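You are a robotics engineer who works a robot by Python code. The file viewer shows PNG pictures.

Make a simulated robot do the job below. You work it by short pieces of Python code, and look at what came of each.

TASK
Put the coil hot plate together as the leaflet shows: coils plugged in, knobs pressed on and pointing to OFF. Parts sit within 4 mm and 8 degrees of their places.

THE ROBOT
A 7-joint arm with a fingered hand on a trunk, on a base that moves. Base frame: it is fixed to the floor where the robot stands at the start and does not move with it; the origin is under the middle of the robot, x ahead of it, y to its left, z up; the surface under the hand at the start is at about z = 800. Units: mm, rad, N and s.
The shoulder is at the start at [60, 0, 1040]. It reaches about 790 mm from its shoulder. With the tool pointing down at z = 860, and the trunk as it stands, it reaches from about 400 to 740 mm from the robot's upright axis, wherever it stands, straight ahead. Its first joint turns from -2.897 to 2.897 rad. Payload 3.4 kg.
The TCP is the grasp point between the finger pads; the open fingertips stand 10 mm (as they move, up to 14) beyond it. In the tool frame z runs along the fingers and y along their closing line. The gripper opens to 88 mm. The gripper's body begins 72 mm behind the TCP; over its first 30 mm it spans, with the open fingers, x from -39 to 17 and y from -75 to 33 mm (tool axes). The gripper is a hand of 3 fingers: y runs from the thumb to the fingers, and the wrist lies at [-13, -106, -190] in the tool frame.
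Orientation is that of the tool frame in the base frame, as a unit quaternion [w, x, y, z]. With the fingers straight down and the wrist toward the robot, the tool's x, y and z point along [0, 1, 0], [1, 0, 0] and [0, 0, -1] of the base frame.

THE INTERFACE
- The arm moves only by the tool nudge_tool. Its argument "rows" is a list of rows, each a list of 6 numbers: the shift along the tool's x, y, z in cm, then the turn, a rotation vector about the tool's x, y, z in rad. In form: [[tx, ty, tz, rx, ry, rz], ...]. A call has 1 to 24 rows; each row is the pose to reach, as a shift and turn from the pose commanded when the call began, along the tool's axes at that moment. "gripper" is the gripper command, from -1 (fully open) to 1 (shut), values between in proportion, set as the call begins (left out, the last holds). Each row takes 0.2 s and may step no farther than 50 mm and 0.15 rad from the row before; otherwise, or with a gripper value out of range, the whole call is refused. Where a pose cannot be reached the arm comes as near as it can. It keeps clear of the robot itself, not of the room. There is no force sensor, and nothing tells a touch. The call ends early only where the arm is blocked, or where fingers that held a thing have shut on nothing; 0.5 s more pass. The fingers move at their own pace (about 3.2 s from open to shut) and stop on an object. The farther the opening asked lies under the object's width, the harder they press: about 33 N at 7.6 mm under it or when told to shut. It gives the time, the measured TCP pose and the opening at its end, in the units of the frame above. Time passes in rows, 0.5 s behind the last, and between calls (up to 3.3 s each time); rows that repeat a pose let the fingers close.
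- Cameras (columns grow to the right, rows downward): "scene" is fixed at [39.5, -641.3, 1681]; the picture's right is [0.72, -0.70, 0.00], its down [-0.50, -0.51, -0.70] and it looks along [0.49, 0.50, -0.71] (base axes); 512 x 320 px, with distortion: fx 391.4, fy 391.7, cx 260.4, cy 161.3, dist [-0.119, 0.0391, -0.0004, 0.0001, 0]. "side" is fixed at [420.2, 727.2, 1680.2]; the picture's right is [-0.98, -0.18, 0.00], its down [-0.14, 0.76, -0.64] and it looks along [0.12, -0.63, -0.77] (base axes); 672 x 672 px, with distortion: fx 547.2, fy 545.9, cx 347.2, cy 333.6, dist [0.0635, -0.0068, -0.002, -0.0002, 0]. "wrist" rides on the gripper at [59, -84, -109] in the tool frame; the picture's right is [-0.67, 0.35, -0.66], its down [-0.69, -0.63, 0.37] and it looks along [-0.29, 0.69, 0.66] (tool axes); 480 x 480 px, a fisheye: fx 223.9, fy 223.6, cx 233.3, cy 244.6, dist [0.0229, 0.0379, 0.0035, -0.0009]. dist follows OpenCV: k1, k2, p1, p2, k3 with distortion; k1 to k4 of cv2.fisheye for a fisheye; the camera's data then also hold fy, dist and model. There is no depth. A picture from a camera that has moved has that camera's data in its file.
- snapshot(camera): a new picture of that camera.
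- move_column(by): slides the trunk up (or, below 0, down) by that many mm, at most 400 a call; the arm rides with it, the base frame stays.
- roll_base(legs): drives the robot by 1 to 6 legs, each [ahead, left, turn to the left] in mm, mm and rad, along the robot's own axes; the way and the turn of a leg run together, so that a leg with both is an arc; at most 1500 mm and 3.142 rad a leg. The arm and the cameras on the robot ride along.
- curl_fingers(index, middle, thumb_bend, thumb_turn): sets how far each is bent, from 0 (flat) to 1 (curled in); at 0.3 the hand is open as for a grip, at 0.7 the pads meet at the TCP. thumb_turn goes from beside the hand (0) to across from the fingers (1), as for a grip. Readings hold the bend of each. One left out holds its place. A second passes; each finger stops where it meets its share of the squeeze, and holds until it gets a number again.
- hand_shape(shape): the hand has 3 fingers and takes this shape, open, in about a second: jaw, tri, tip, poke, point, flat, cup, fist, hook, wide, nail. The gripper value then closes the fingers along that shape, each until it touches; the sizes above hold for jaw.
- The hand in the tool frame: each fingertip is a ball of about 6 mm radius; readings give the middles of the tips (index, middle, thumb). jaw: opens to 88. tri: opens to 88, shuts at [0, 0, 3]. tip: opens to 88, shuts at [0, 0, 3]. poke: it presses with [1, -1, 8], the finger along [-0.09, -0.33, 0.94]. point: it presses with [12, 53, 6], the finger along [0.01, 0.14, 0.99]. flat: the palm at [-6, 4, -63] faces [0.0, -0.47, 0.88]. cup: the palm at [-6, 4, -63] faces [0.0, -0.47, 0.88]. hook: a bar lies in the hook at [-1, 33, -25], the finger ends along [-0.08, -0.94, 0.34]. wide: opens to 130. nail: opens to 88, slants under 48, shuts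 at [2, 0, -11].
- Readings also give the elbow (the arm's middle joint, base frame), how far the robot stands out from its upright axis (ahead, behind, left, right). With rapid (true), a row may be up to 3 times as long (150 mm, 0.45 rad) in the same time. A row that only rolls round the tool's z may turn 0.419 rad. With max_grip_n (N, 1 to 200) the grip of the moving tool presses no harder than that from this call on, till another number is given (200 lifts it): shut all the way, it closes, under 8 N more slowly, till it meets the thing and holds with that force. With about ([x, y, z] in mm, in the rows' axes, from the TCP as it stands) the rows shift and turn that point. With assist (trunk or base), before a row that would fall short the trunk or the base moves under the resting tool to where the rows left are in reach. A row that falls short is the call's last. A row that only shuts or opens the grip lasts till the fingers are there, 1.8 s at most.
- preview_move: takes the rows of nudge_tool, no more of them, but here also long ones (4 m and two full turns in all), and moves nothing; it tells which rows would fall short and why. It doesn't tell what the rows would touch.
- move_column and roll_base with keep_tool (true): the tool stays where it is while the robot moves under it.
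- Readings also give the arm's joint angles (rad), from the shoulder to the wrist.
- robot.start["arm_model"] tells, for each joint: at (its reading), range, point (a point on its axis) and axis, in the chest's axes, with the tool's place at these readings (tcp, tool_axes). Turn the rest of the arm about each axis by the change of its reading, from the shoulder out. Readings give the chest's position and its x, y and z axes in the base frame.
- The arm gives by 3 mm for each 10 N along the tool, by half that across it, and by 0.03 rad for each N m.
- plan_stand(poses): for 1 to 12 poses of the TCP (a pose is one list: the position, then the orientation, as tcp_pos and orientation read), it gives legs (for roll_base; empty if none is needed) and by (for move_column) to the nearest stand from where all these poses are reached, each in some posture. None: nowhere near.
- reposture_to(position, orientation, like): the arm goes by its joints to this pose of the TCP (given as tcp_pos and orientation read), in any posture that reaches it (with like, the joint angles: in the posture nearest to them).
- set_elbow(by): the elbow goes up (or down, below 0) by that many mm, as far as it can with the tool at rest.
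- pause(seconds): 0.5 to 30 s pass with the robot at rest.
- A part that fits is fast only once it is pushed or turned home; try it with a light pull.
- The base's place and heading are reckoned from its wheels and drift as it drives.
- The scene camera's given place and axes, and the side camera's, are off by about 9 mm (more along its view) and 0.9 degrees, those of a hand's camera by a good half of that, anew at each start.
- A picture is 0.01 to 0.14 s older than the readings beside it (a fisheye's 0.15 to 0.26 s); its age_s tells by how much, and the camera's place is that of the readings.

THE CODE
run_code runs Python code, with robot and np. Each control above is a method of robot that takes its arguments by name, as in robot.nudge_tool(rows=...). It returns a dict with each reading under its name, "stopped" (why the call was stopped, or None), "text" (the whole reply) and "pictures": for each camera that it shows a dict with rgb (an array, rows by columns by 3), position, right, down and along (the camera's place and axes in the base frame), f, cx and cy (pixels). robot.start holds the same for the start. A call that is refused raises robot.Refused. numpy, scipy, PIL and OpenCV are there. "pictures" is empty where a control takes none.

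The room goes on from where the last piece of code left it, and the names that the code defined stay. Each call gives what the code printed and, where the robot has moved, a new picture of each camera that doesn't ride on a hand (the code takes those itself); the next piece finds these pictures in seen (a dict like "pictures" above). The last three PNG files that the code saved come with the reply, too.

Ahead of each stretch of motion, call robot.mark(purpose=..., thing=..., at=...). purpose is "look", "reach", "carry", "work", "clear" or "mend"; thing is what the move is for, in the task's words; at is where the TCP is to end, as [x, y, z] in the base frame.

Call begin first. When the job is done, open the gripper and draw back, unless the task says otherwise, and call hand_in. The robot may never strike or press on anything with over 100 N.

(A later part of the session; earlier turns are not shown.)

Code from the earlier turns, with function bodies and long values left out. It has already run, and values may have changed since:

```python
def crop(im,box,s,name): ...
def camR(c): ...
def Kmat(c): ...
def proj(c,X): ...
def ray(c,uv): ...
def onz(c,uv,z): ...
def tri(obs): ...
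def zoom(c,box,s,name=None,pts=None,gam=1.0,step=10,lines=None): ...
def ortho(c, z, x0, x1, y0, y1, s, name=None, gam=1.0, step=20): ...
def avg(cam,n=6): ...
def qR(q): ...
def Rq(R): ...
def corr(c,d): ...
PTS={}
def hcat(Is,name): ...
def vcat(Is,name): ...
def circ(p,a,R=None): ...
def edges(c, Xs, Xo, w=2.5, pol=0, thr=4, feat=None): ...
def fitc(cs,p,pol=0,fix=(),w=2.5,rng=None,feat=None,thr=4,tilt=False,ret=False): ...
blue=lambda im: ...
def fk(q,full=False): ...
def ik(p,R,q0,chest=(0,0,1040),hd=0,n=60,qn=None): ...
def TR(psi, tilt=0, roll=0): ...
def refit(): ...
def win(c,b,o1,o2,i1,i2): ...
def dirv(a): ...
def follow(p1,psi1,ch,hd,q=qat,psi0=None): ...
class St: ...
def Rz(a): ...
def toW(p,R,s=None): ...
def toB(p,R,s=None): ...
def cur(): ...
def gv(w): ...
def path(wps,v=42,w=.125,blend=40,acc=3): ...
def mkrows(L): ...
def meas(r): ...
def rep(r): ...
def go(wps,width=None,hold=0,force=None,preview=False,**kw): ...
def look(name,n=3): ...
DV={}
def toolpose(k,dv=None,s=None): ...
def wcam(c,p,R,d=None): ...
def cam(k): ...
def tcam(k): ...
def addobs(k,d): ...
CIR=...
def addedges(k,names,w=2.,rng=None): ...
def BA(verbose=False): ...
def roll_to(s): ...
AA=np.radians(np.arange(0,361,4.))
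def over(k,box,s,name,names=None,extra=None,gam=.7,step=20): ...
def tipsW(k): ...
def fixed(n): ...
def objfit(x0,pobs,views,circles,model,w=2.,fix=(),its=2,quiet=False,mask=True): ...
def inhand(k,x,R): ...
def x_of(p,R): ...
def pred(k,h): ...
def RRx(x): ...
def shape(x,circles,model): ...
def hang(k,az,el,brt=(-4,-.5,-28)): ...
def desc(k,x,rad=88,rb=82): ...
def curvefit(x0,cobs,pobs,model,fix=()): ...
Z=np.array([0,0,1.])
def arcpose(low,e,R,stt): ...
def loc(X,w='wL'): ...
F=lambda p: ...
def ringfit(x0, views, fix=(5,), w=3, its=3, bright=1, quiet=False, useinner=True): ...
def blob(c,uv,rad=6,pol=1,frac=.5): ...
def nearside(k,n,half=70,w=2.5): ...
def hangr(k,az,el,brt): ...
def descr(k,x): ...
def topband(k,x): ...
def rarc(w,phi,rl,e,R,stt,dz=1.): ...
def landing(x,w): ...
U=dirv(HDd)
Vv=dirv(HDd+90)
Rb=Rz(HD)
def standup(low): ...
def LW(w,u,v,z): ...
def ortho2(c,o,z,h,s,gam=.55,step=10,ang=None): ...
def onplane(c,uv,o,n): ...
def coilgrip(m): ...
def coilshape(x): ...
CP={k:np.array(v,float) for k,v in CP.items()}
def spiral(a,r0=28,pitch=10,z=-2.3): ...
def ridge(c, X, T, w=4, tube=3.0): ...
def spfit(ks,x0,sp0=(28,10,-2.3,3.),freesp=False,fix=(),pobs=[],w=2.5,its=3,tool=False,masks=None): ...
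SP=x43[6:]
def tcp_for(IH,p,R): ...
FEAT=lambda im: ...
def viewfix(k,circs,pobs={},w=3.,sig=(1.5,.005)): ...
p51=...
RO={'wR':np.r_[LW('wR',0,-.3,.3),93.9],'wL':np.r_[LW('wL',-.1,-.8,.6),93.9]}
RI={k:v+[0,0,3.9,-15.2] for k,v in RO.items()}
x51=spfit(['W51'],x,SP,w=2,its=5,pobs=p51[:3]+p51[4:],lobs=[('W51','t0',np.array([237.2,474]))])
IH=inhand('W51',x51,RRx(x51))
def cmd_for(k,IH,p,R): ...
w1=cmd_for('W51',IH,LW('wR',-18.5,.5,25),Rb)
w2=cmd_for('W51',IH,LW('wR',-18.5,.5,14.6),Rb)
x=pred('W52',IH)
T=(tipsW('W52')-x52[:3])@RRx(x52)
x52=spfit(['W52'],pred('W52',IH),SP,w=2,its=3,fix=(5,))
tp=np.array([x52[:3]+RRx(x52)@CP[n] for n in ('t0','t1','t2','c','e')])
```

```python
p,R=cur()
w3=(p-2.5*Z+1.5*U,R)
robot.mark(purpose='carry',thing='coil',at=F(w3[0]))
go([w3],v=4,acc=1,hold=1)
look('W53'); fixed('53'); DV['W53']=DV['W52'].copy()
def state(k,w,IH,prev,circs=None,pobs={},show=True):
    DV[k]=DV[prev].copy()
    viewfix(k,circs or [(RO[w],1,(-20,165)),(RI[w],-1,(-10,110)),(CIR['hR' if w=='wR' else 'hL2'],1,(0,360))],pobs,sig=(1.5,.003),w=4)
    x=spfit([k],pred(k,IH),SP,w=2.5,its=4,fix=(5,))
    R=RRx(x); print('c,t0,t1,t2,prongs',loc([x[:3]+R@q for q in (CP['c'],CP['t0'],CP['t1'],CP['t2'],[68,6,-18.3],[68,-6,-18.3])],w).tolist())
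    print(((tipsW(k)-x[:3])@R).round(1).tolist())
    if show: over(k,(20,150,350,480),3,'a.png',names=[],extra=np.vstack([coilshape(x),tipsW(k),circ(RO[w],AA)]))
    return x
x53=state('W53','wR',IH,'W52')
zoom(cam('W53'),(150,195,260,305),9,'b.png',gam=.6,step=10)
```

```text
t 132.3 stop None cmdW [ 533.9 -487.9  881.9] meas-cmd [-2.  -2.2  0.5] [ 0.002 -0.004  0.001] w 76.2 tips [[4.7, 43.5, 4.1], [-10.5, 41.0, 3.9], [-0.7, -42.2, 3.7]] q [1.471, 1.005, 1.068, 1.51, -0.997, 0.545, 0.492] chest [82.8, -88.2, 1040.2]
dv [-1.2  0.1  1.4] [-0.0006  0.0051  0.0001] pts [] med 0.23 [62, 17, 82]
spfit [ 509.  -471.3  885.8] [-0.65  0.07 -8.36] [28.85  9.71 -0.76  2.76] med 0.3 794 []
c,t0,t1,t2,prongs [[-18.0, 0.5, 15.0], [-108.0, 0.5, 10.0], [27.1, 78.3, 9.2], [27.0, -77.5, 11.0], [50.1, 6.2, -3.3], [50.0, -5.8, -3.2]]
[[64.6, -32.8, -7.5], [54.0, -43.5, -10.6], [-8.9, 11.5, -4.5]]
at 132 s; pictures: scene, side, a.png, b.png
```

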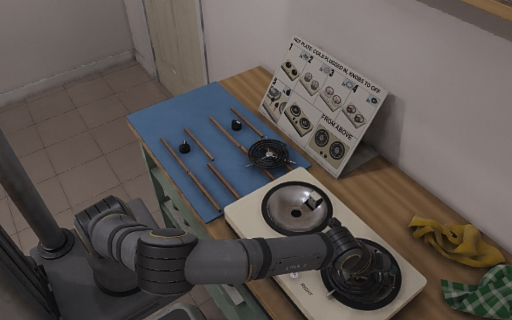

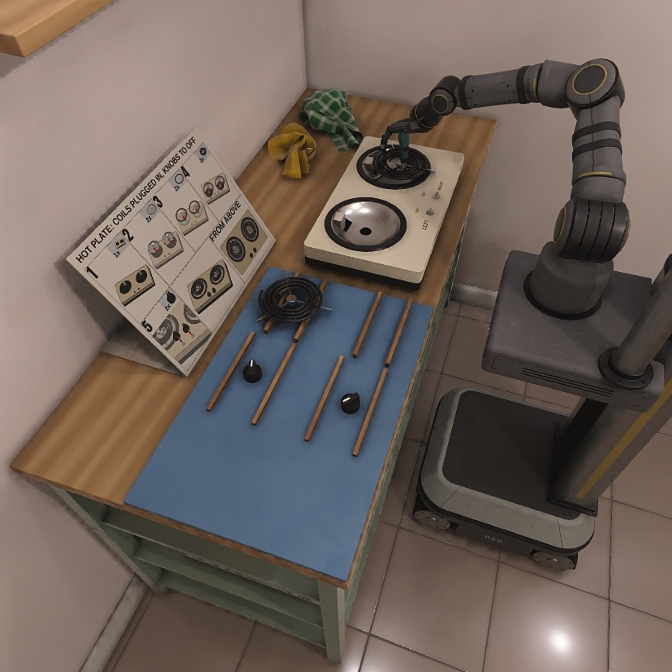

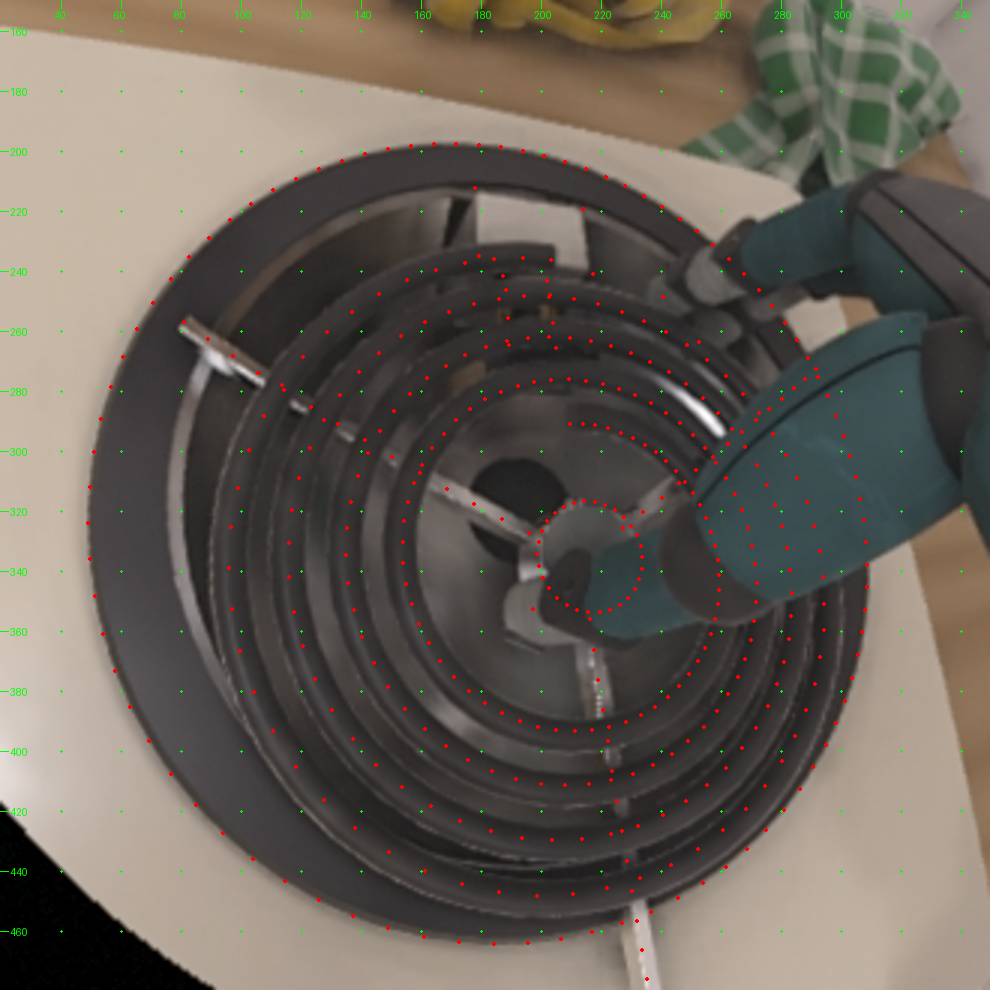

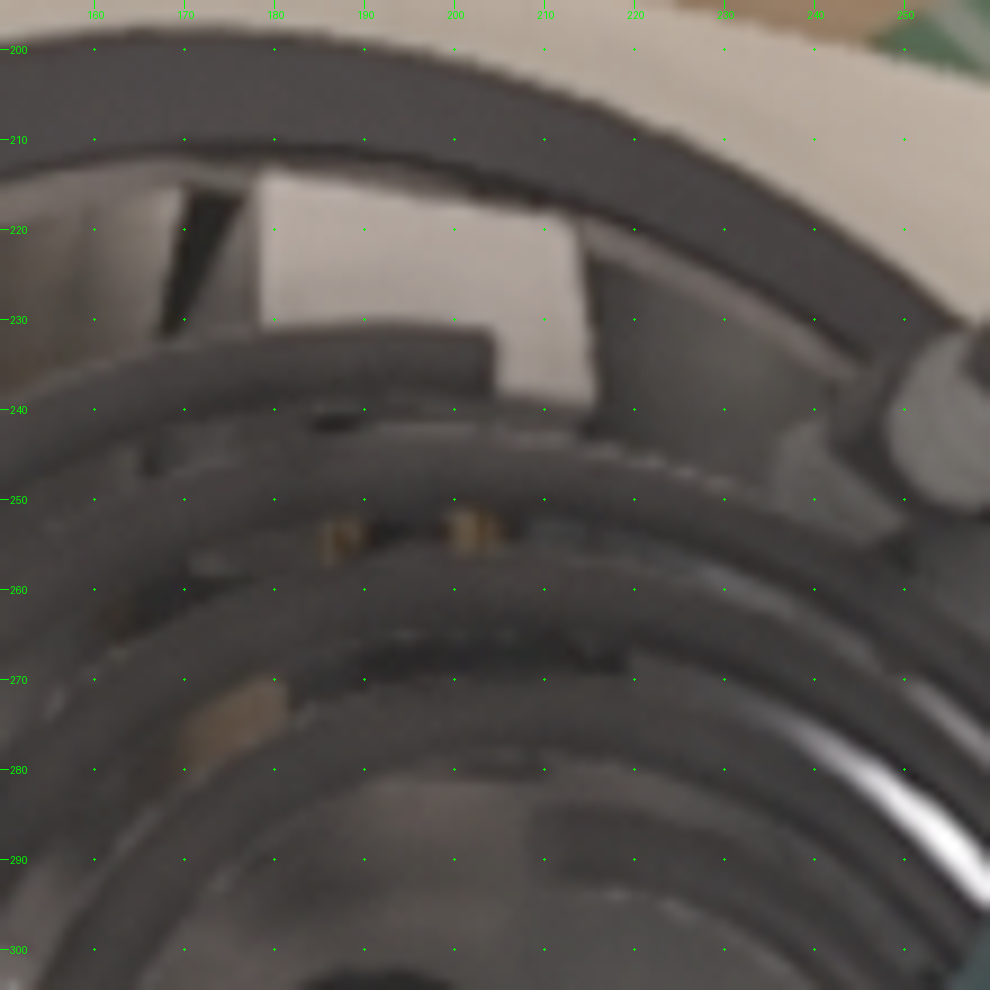

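```python
look('W54'); fixed('54')
x54=state('W54','wR',IH,'W53')
zoom(cam('W54'),(150,195,260,305),9,'b.png',gam=.6,step=10,pts=proj(cam('W54'),[PTS[n] for n in ('hR1','hR2','sR1','sR2','sR3','sR4')]+list(coilshape(x54)[-6:])))
```

```text
dv [-1.1  0.1  1.4] [-0.0005  0.0058  0.0001] pts [] med 0.28 [62, 17, 83]
spfit [ 509.1 -471.3  885.8] [-0.63  0.13 -8.36] [28.85  9.71 -0.76  2.76] med 0.3 801 []
c,t0,t1,t2,prongs [[-17.9, 0.5, 15.1], [-107.9, 0.5, 10.1], [27.2, 78.3, 9.2], [27.0, -77.5, 10.9], [50.1, 6.2, -3.3], [50.1, -5.8, -3.2]]
[[64.6, -32.8, -7.5], [54.0, -43.5, -10.6], [-8.9, 11.5, -4.5]]
at 132 s; pictures: a.png, b.png
```

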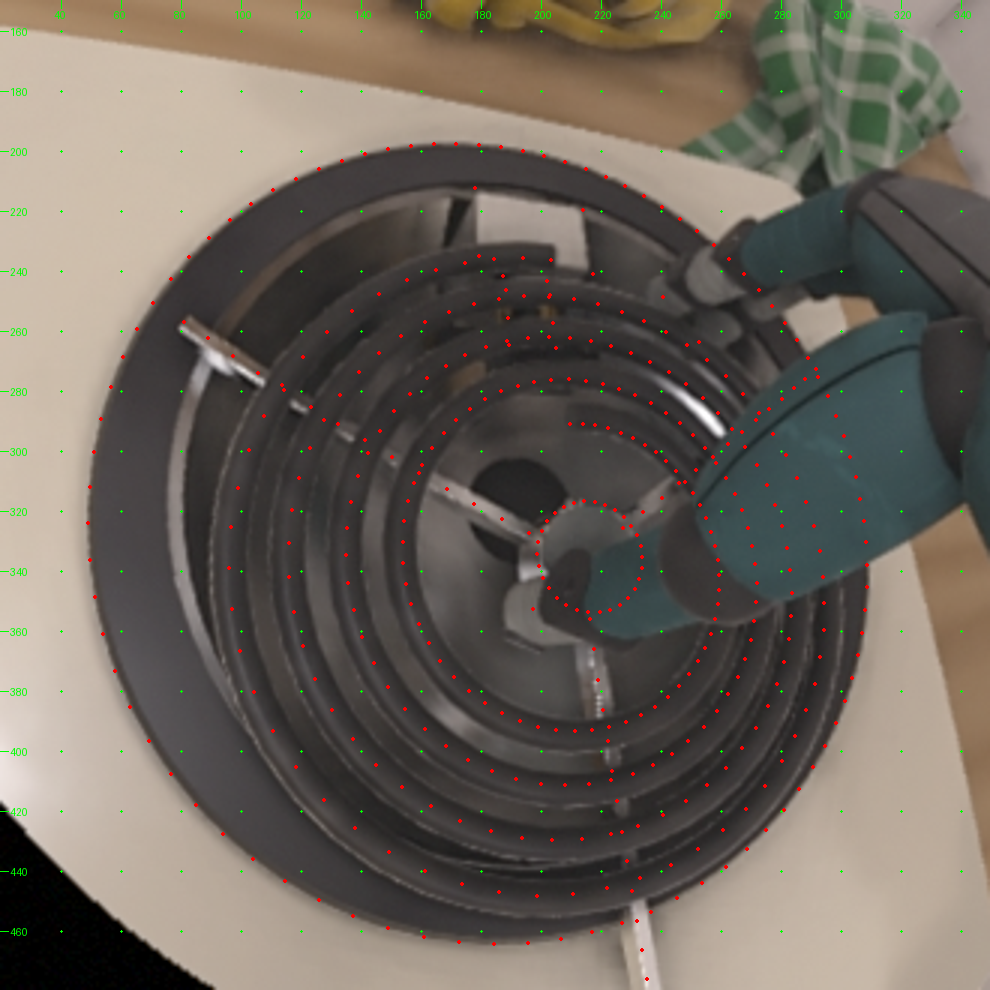

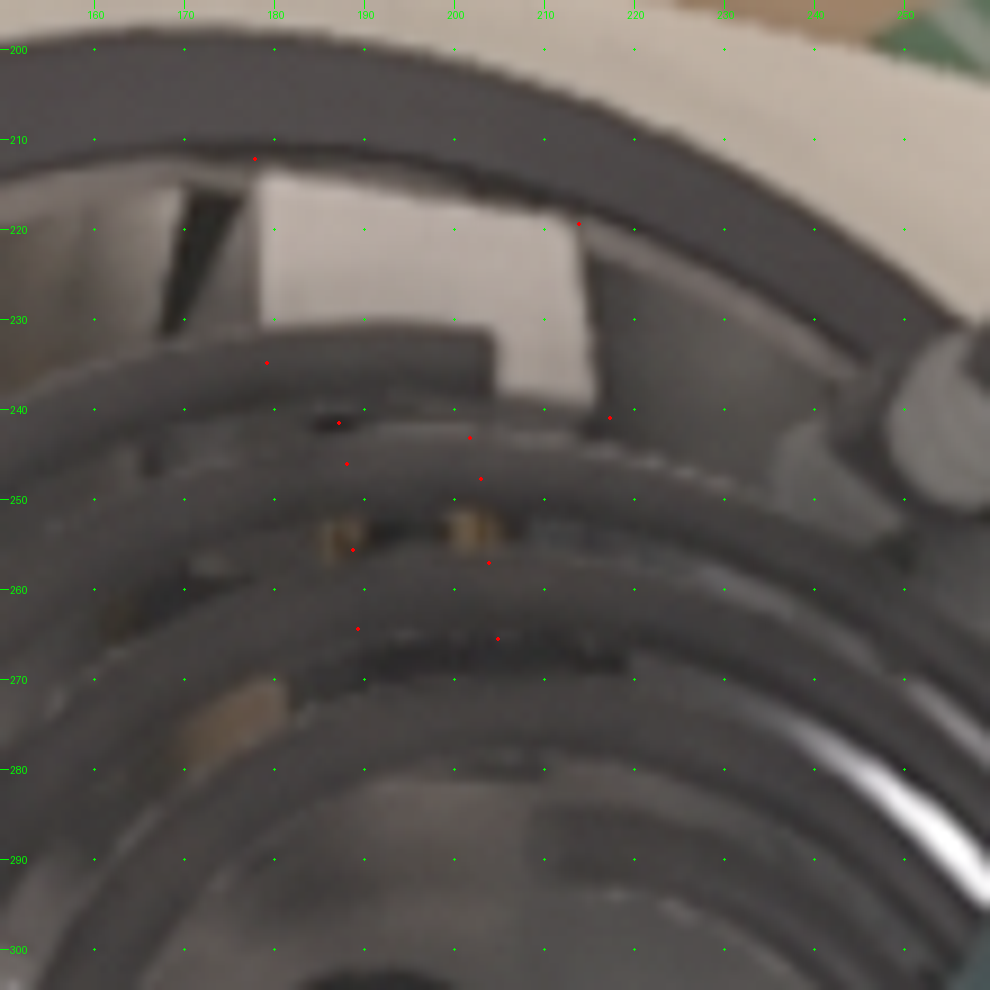

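```python
p,R=cur(); pIn=p-.3*Z
robot.mark(purpose='work',thing='coil',at=F(pIn+18*U))
go([(pIn+9*U,R)],v=3.5,acc=1,hold=1)
look('W55')
x55=state('W55','wR',IH,'W54')
zoom(cam('W55'),(150,195,260,305),9,'b.png',gam=.6,step=10,pts=proj(cam('W55'),[PTS[n] for n in ('hR1','hR2','sR1','sR2','sR3','sR4')]+list(coilshape(x55)[-6:])))
```

```text
t 133.6 stop None cmdW [ 542.8 -489.2  881.6] meas-cmd [-1.4  1.2  1. ] [ 0.002 -0.004 -0.001] w 75.9 tips [[3.4, 43.4, 3.7], [-10.3, 39.9, 4.3], [-0.2, -42.3, 3.5]] q [1.436, 1.019, 1.058, 1.471, -0.997, 0.555, 0.492] chest [82.1, -90.7, 1040.2]
dv [-1.7 -0.2  0.5] [-0.0022  0.0045  0.0002] pts [] med 0.26 [55, 22, 48]
spfit [ 517.8 -472.   885.3] [-0.17  0.32 -8.36] [28.85  9.71 -0.76  2.76] med 0.3 757 []
c,t0,t1,t2,prongs [[-9.2, 1.0, 14.6], [-99.2, 1.1, 10.1], [35.9, 78.9, 9.1], [35.7, -77.0, 9.7], [58.7, 6.9, -4.1], [58.7, -5.1, -4.0]]
[[63.5, -34.7, -7.5], [53.0, -43.5, -11.0], [-9.0, 11.1, -5.1]]
at 134 s; pictures: scene, side, a.png, b.png
```

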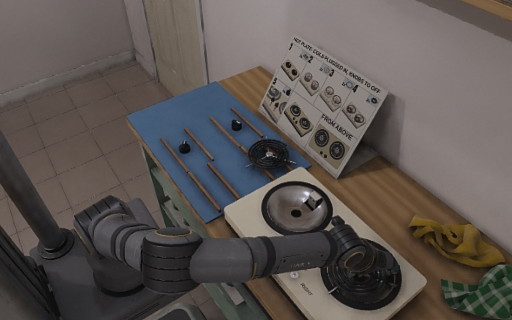

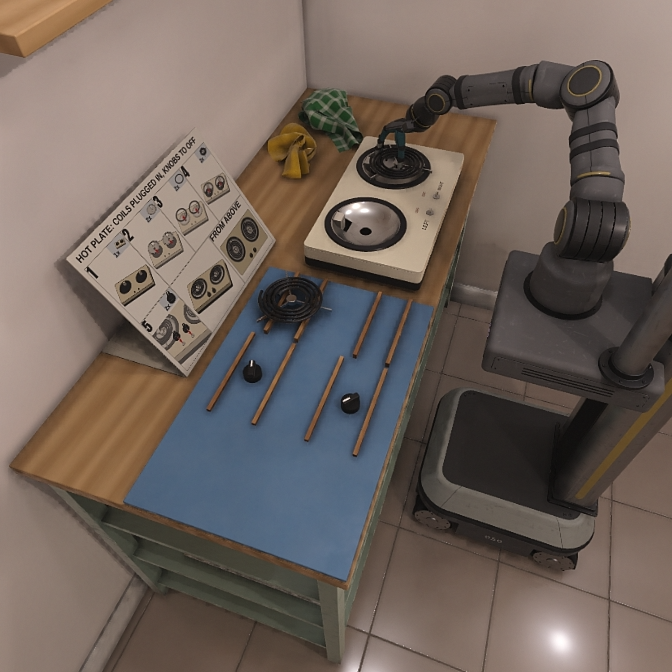

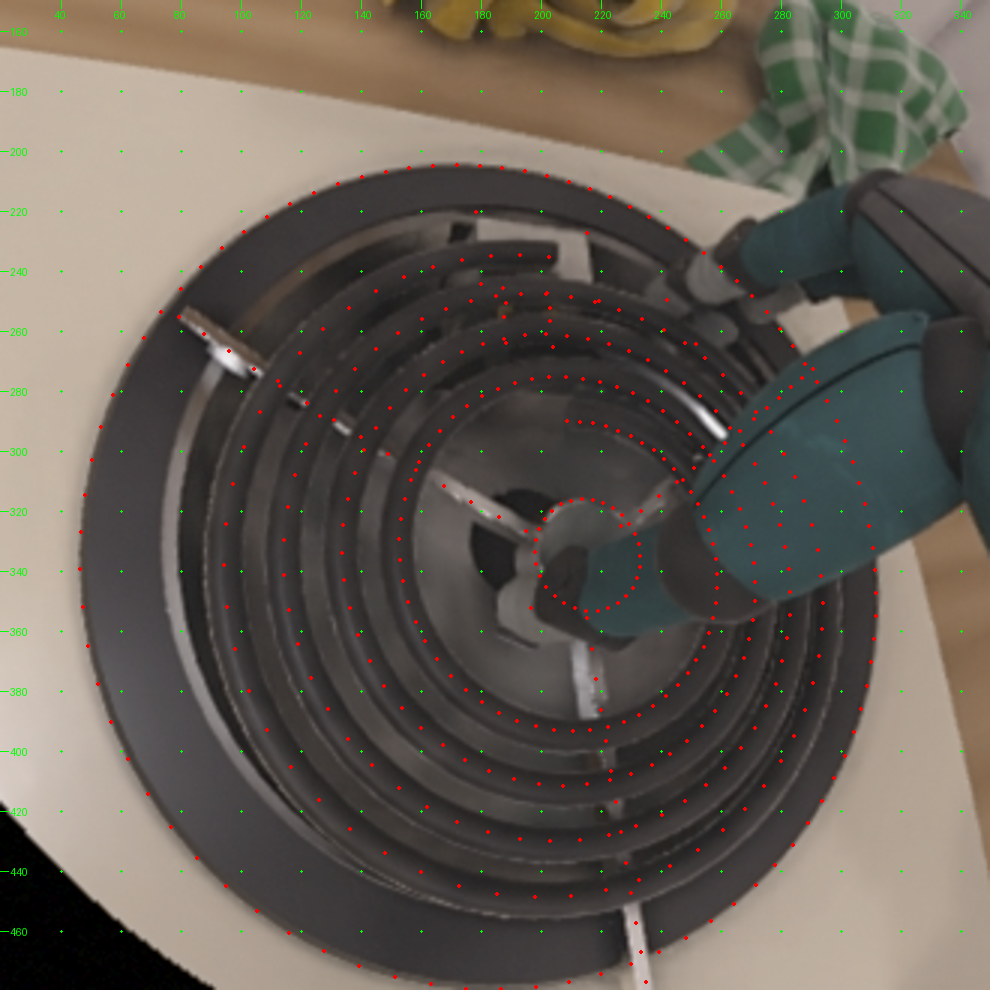

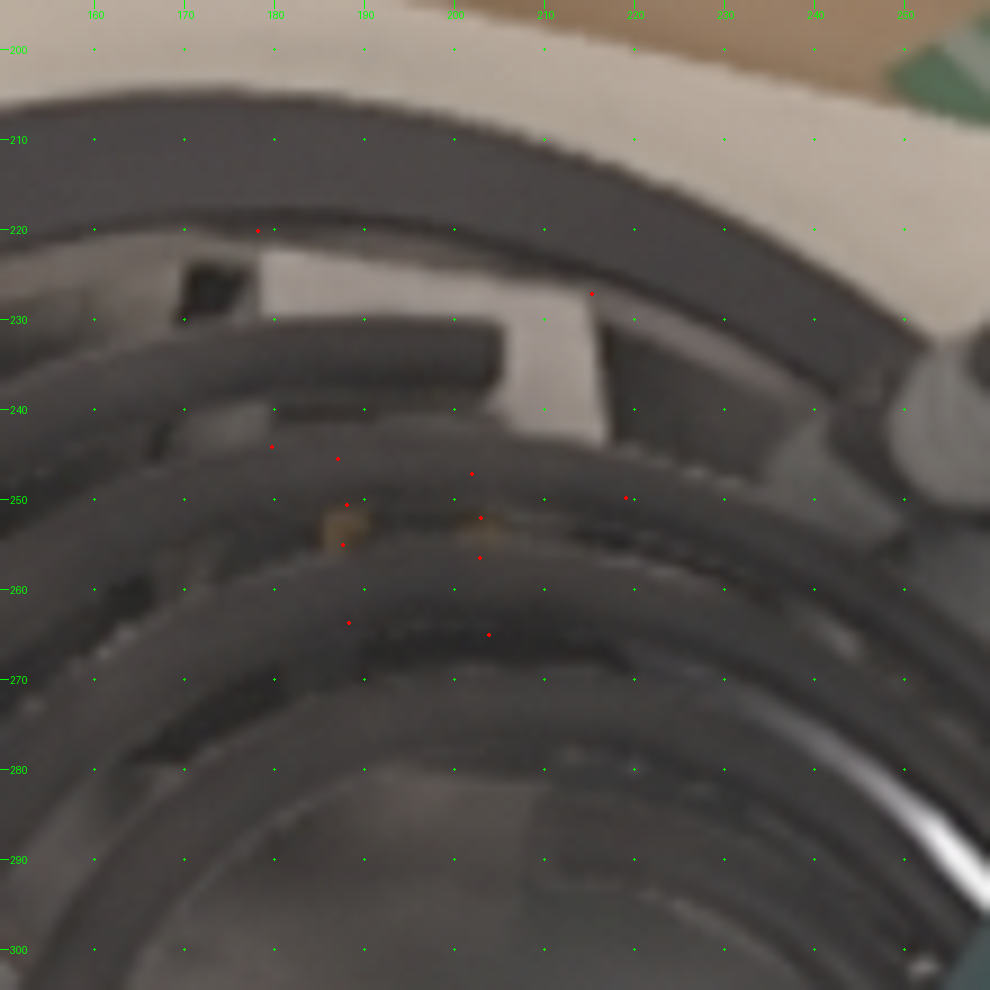

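```python
IH=inhand('W55',x55,RRx(x55))
robot.mark(purpose='work',thing='coil',at=F(pIn+20.5*U-.4*Vv))
go([(pIn+20.5*U-.4*Vv,R)],v=3.5,acc=1,hold=1)
look('W56')
x56=state('W56','wR',IH,'W55',circs=[(RO['wR'],1,(-20,165)),(RI['wR'],-1,(-10,110))])
zoom(cam('W56'),(150,195,260,305),9,'b.png',gam=.6,step=10,pts=proj(cam('W56'),[PTS[n] for n in ('hR1','hR2','sR1','sR2','sR3','sR4')]+list(coilshape(x56)[-6:])))
```

```text
t 134.8 stop None cmdW [ 554.1 -491.2  881.6] meas-cmd [-2.   2.4  1.9] [ 0.003 -0.001 -0.003] w 75.4 tips [[5.2, 42.7, 3.3], [-10.3, 39.9, 4.3], [-1.0, -42.1, 3.3]] q [1.403, 1.051, 1.068, 1.421, -1.021, 0.585, 0.506] chest [81.9, -90.7, 1040.1]
dv [-4.8  0.4 -0. ] [-0.0016 -0.0004  0.    ] pts [] med 0.12 [50, 21]
spfit [ 525.5 -473.7  884.5] [-0.24  0.01 -8.37] [28.85  9.71 -0.76  2.76] med 0.3 789 []
c,t0,t1,t2,prongs [[-1.3, 0.5, 13.8], [-91.3, 0.6, 8.7], [43.8, 78.3, 8.5], [43.6, -77.5, 9.1], [66.7, 6.3, -4.5], [66.7, -5.7, -4.5]]
[[64.5, -32.2, -6.5], [53.6, -42.8, -10.8], [-8.8, 11.0, -4.9]]
at 135 s; pictures: scene, side, a.png, b.png
```

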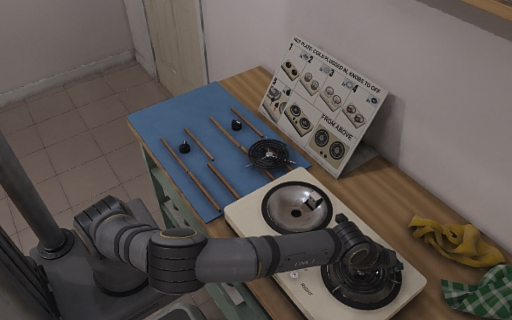

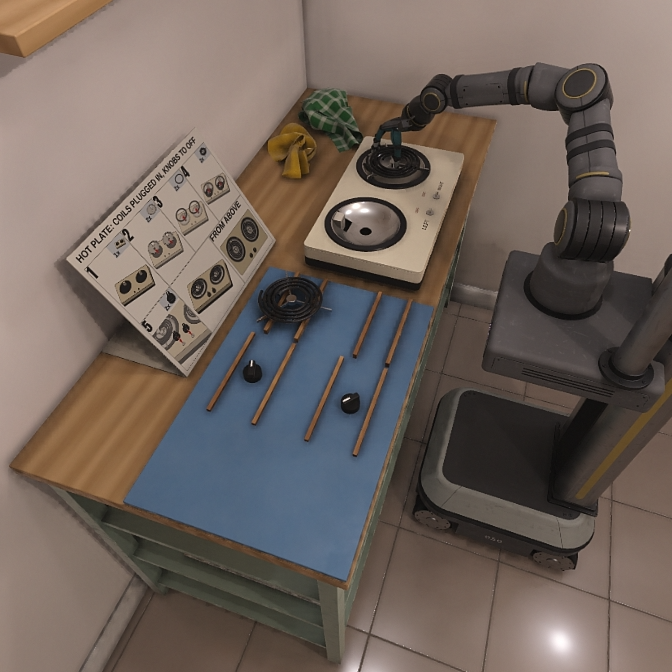

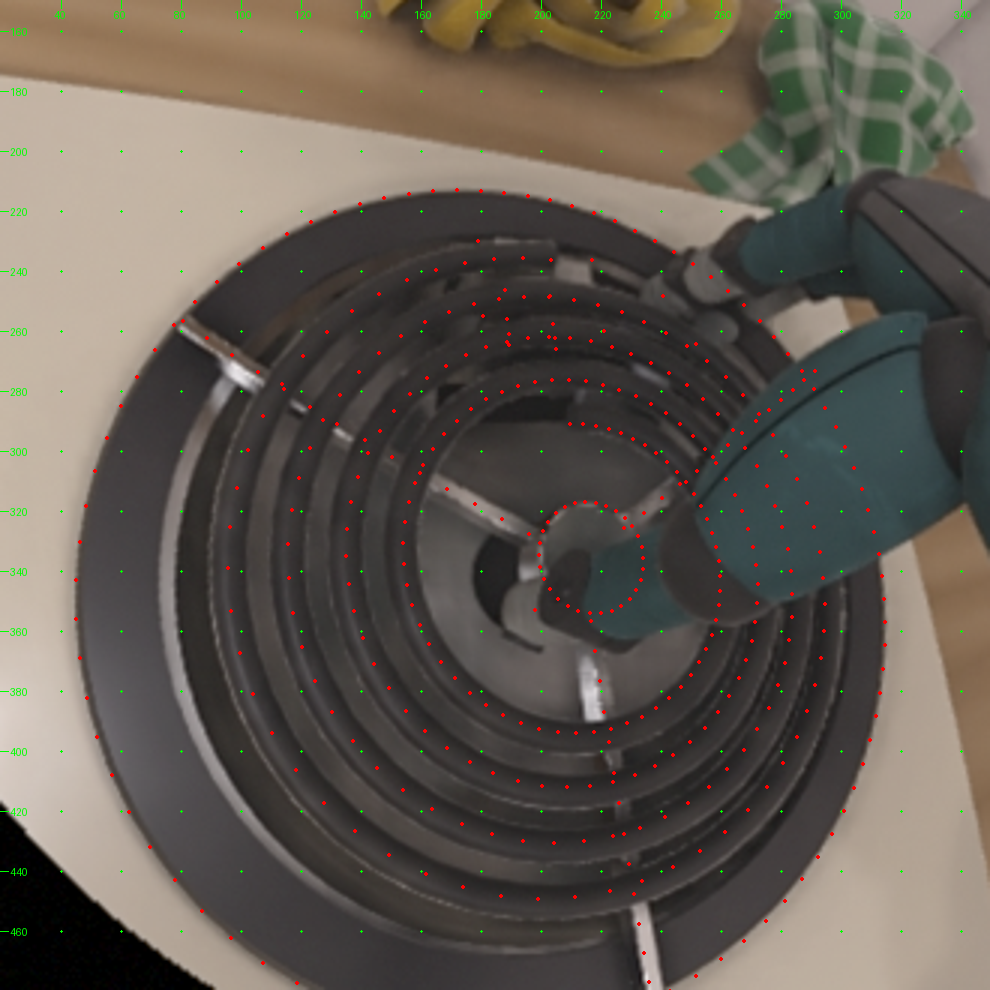

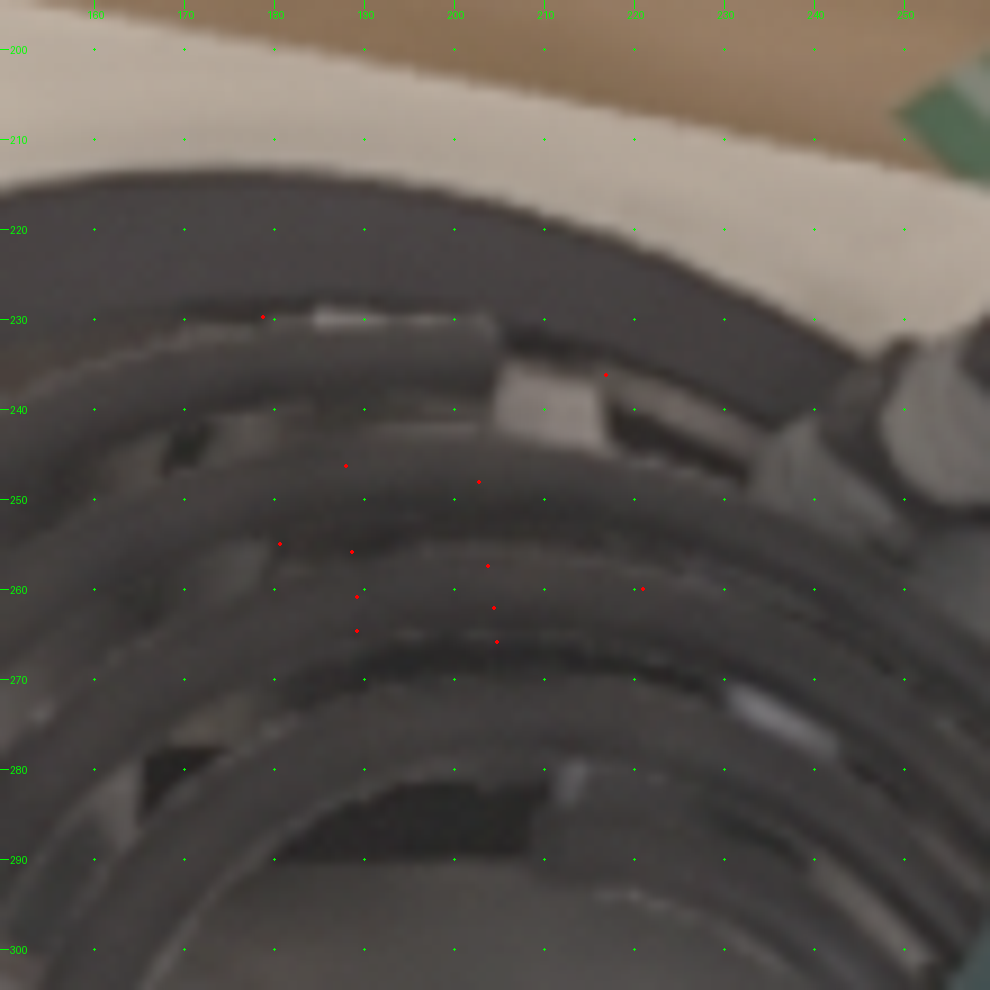

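```python
look('W57'); fixed('57')
CF=lambda w:[(RO[w],1,(-20,250)),(RI[w],-1,(20,150))]
x57=state('W57','wR',IH,'W56',circs=CF('wR'))
x57=state('W57','wR',IH,'W57',circs=CF('wR'))
x=state('W55','wR',IH,'W55',circs=CF('wR'),show=False)
tp=np.array([x57[:3]+RRx(x57)@CP[n] for n in ('t0','t1','t2','c','e')])
hcat([zoom(cam(k),b,7,None,pts=proj(cam(k),np.vstack([tp,circ(RO['wR'],AA[::4])])),gam=.55,step=10) for k,b in(('S57',(350,130,440,195)),('C57',(315,235,405,315)))],'b.png')
for w in RO: print(fitc([cam('S57')],RO[w],1,fix=(2,3))[:2]-RO[w][:2],fitc([cam('C57')],RO[w],1,fix=(2,3))[:2]-RO[w][:2])
```

```text
dv [-5.1  0.3  0.3] [-0.     -0.0012  0.    ] pts [] med 0.2 [74, 31]
spfit [ 525.1 -473.8  884.8] [-0.16 -0.03 -8.37] [28.85  9.71 -0.76  2.76] med 0.3 785 []
c,t0,t1,t2,prongs [[-1.7, 0.4, 14.1], [-91.7, 0.5, 9.0], [43.4, 78.2, 8.9], [43.2, -77.6, 9.3], [66.4, 6.2, -4.2], [66.3, -5.8, -4.2]]
[[64.5, -32.2, -6.5], [53.6, -42.8, -10.8], [-8.8, 11.0, -4.9]]
dv [-5.1  0.3  0.3] [-0.     -0.0012  0.    ] pts [] med 0.2 [74, 31]
spfit [ 525.1 -473.8  884.8] [-0.16 -0.03 -8.37] [28.85  9.71 -0.76  2.76] med 0.3 785 []
c,t0,t1,t2,prongs [[-1.7, 0.4, 14.1], [-91.7, 0.5, 9.0], [43.4, 78.2, 8.9], [43.2, -77.6, 9.3], [66.4, 6.2, -4.2], [66.3, -5.8, -4.2]]
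[[64.5, -32.2, -6.5], [53.6, -42.8, -10.8], [-8.8, 11.0, -4.9]]
dv [-1.9 -0.1  0.1] [-0.0001  0.0019  0.0001] pts [] med 0.2 [81, 31]
spfit [ 517.6 -471.9  884.9] [-0.07  0.15 -8.37] [28.85  9.71 -0.76  2.76] med 0.3 757 []
c,t0,t1,t2,prongs [[-9.4, 1.1, 14.1], [-99.4, 1.2, 9.4], [35.7, 79.0, 8.9], [35.5, -76.9, 9.2], [58.5, 7.0, -4.3], [58.5, -5.0, -4.3]]
[[63.5, -34.7, -7.5], [53.0, -43.5, -11.0], [-9.0, 11.1, -5.1]]
[ 527.79 -475.23  871.03   93.9 ] med 0.19 [114]
[ 527.89 -474.8   871.03   93.9 ] med 0.1 [83]
[ 1.105071   -0.56750417] [ 1.20346329 -0.13522455]
[ 560.38 -244.69  871.34   93.9 ] med 0.19 [120]
[ 561.11 -243.18  871.34   93.9 ] med 0.1 [102]
[ 0.10523062 -0.90296229] [0.83758466 0.60798361]
at 135 s; pictures: a.png, b.png
```

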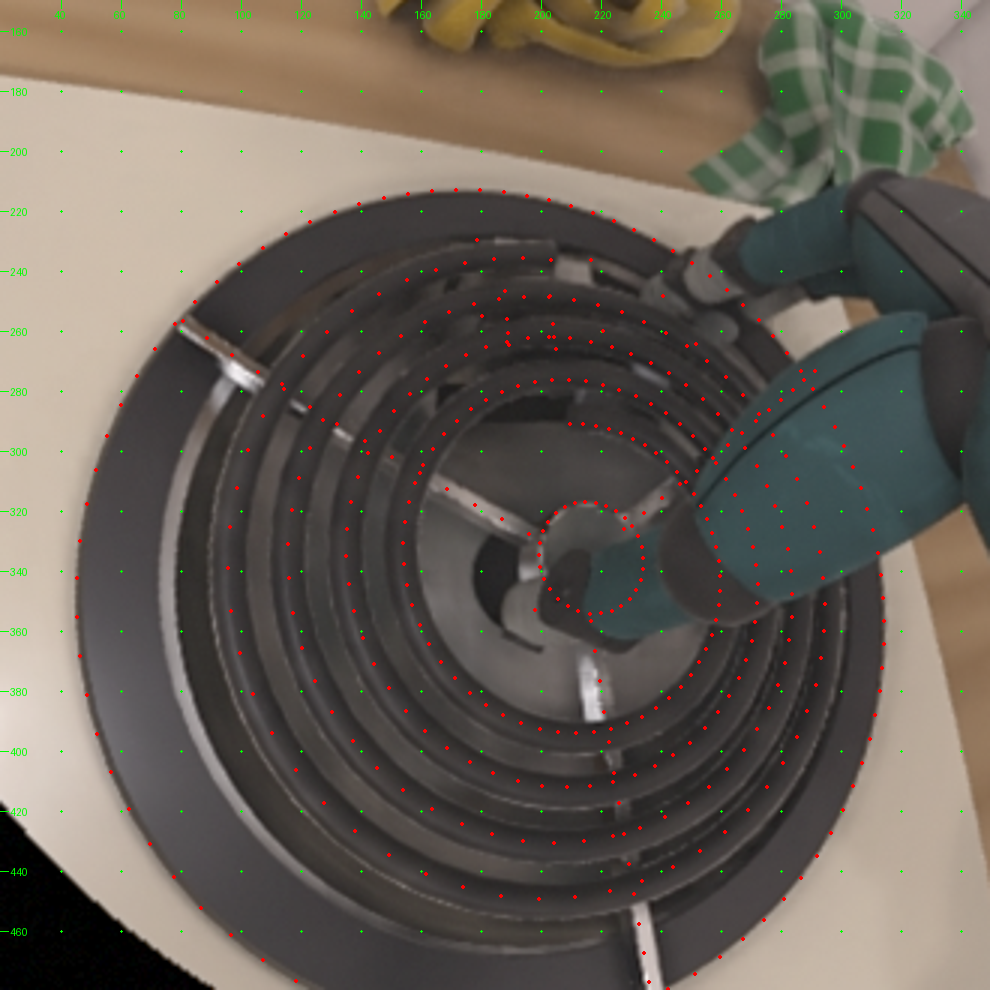

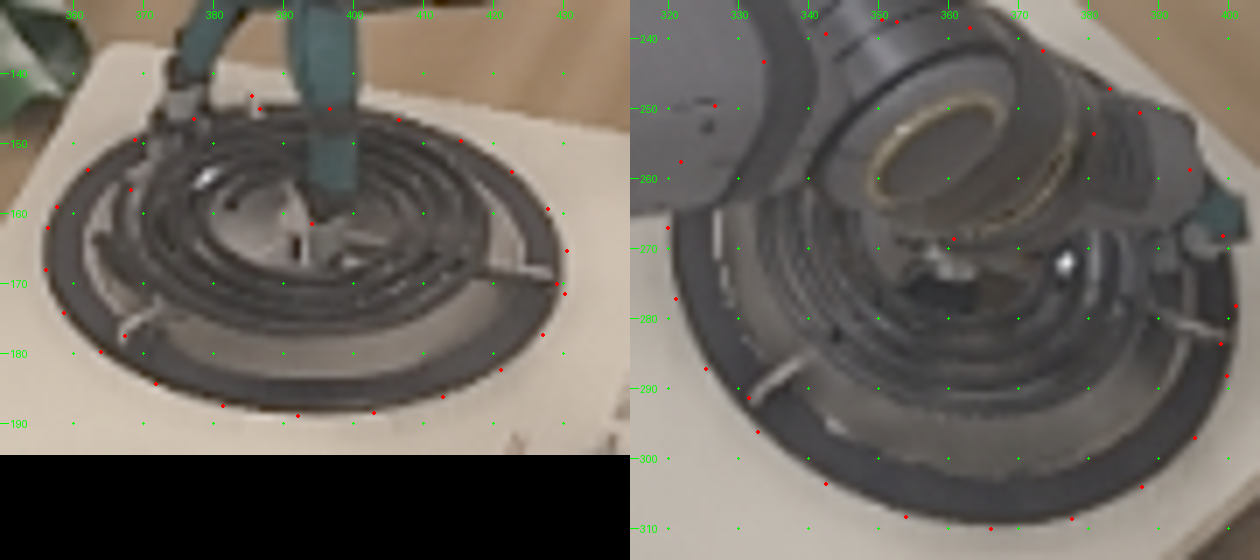

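```python
robot.mark(purpose='work',thing='coil',at=F(pIn+23*U-.4*Vv))
go([(pIn+23*U-.4*Vv,R)],v=3.5,acc=1,hold=2)
look('W58'); fixed('58')
x58=state('W58','wR',IH,'W57',circs=CF('wR'))
for w in RO: print(fitc([cam('S58')],RO[w],1,fix=(2,3))[:2]-RO[w][:2],fitc([cam('C58')],RO[w],1,fix=(2,3))[:2]-RO[w][:2])
hcat([zoom(cam(k),(160,205,240,300),7,None,gam=.5,step=10) for k in ('W57','W58')],'b.png')
```

```text
t 135.6 stop None cmdW [ 556.6 -491.6  881.6] meas-cmd [-2.4 -2.   1.2] [ 0.003 -0.001 -0.007] w 74.6 tips [[5.1, 41.0, 4.8], [-9.7, 38.6, 4.1], [-2.6, -44.0, 2.3]] q [1.393, 1.054, 1.065, 1.408, -1.023, 0.588, 0.508] chest [81.8, -88.0, 1039.5]
dv [-5.   0.1  0.3] [-0.0009 -0.0008  0.    ] pts [] med 0.3 [72, 27]
spfit [ 526.1 -473.8  885. ] [-0.21 -0.05 -8.37] [28.85  9.71 -0.76  2.76] med 0.27 763 []
c,t0,t1,t2,prongs [[-0.7, 0.4, 14.2], [-90.6, 0.5, 9.1], [44.4, 78.3, 9.0], [44.3, -77.6, 9.6], [67.4, 6.3, -4.0], [67.4, -5.7, -3.9]]
[[64.8, -31.3, -8.1], [54.4, -41.8, -10.7], [-9.7, 10.3, -4.4]]
[ 527.79 -475.28  871.03   93.9 ] med 0.2 [116]
[ 527.85 -474.81  871.03   93.9 ] med 0.1 [83]
[ 1.10157717 -0.61490703] [ 1.16135818 -0.14817779]
[ 560.38 -244.7   871.34   93.9 ] med 0.2 [120]
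[ 561.1  -243.15  871.34   93.9 ] med 0.1 [100]
[ 0.10818804 -0.91056378] [0.82899195 0.64288032]
at 136 s; pictures: scene, side, a.png, b.png
```

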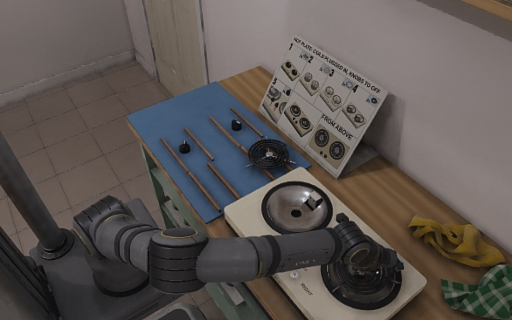

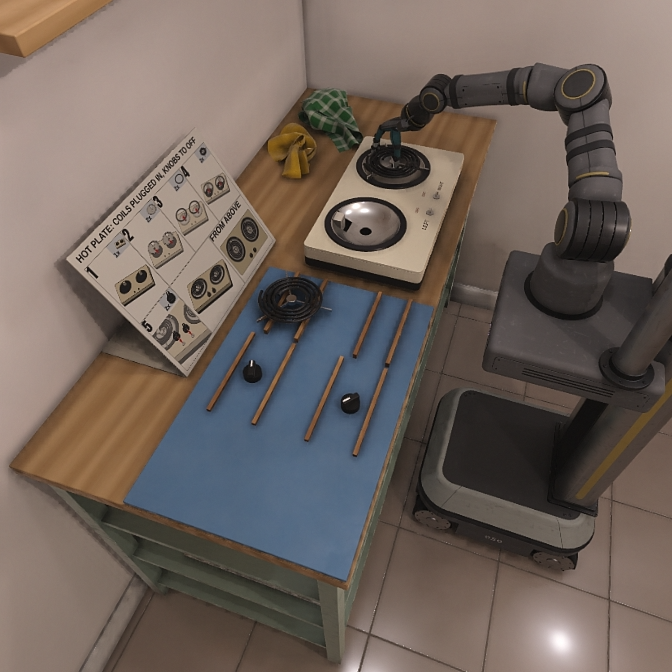

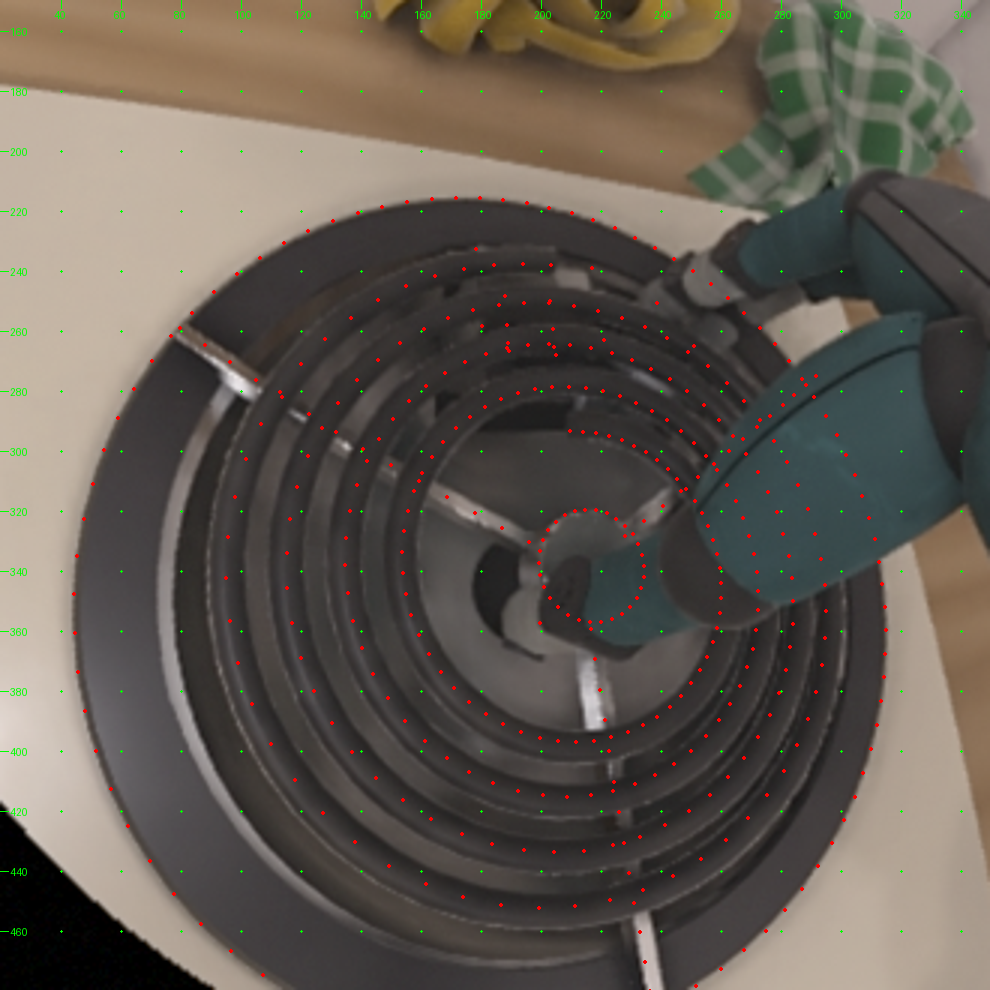

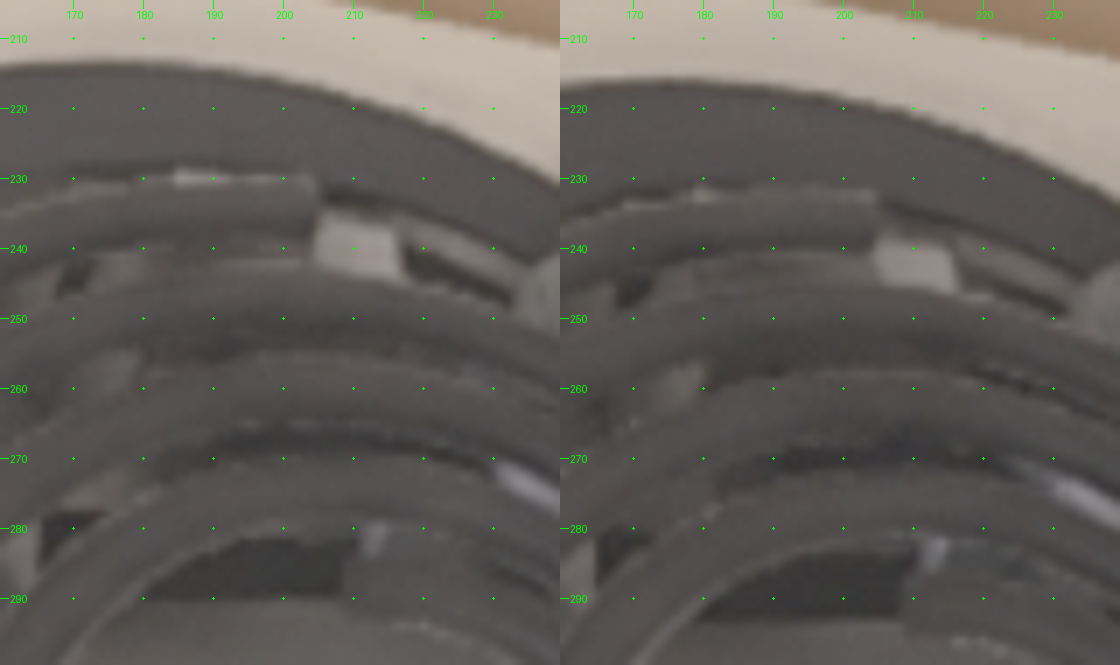

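```python
robot.mark(purpose='work',thing='coil',at=F(pIn+13.5*U-.4*Vv))
go([(pIn+13.5*U-.4*Vv,R)],v=4,acc=1,hold=2)
look('W59'); fixed('59'); DV['W58b']=DV['W58']+[4,-.5,0,0,0,0]
x59=state('W59','wR',IH,'W58b',circs=CF('wR'))
for w in RO: print(fitc([cam('S59')],RO[w],1,fix=(2,3))[:2]-RO[w][:2],fitc([cam('C59')],RO[w],1,fix=(2,3))[:2]-RO[w][:2])
hcat([zoom(cam(k),(160,205,240,300),7,None,gam=.5,step=10) for k in ('W58','W59')],'b.png')
```

```text
t 136.8 stop None cmdW [ 547.2 -490.2  881.6] meas-cmd [1.3 0.7 2.4] [ 0.001 -0.003  0.001] w 77.2 tips [[5.9, 44.6, 4.3], [-9.8, 40.5, 4.2], [1.2, -40.8, 3.2]] q [1.421, 1.044, 1.072, 1.44, -1.018, 0.574, 0.496] chest [84.4, -90.3, 1040.2]
dv [1.4 0.  0.3] [-0.001  -0.0023 -0.    ] pts [] med 0.3 [75, 31]
spfit [ 526.3 -473.9  885.2] [-0.29  0.07 -8.37] [28.85  9.71 -0.76  2.76] med 0.3 783 []
c,t0,t1,t2,prongs [[-0.5, 0.4, 14.5], [-90.5, 0.5, 9.5], [44.6, 78.2, 9.1], [44.4, -77.7, 9.9], [67.5, 6.2, -3.9], [67.5, -5.8, -3.8]]
[[64.9, -32.8, -7.7], [52.7, -43.0, -11.0], [-8.1, 11.7, -4.8]]
[ 527.77 -475.29  871.03   93.9 ] med 0.19 [116]
[ 527.93 -474.81  871.03   93.9 ] med 0.1 [90]
[ 1.08840129 -0.62982738] [ 1.24487569 -0.14260425]
[ 560.38 -244.66  871.34   93.9 ] med 0.19 [120]
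[ 561.09 -243.18  871.34   93.9 ] med 0.1 [104]
[ 0.10814384 -0.86943894] [0.81856463 0.60601295]
at 137 s; pictures: scene, side, a.png, b.png
```

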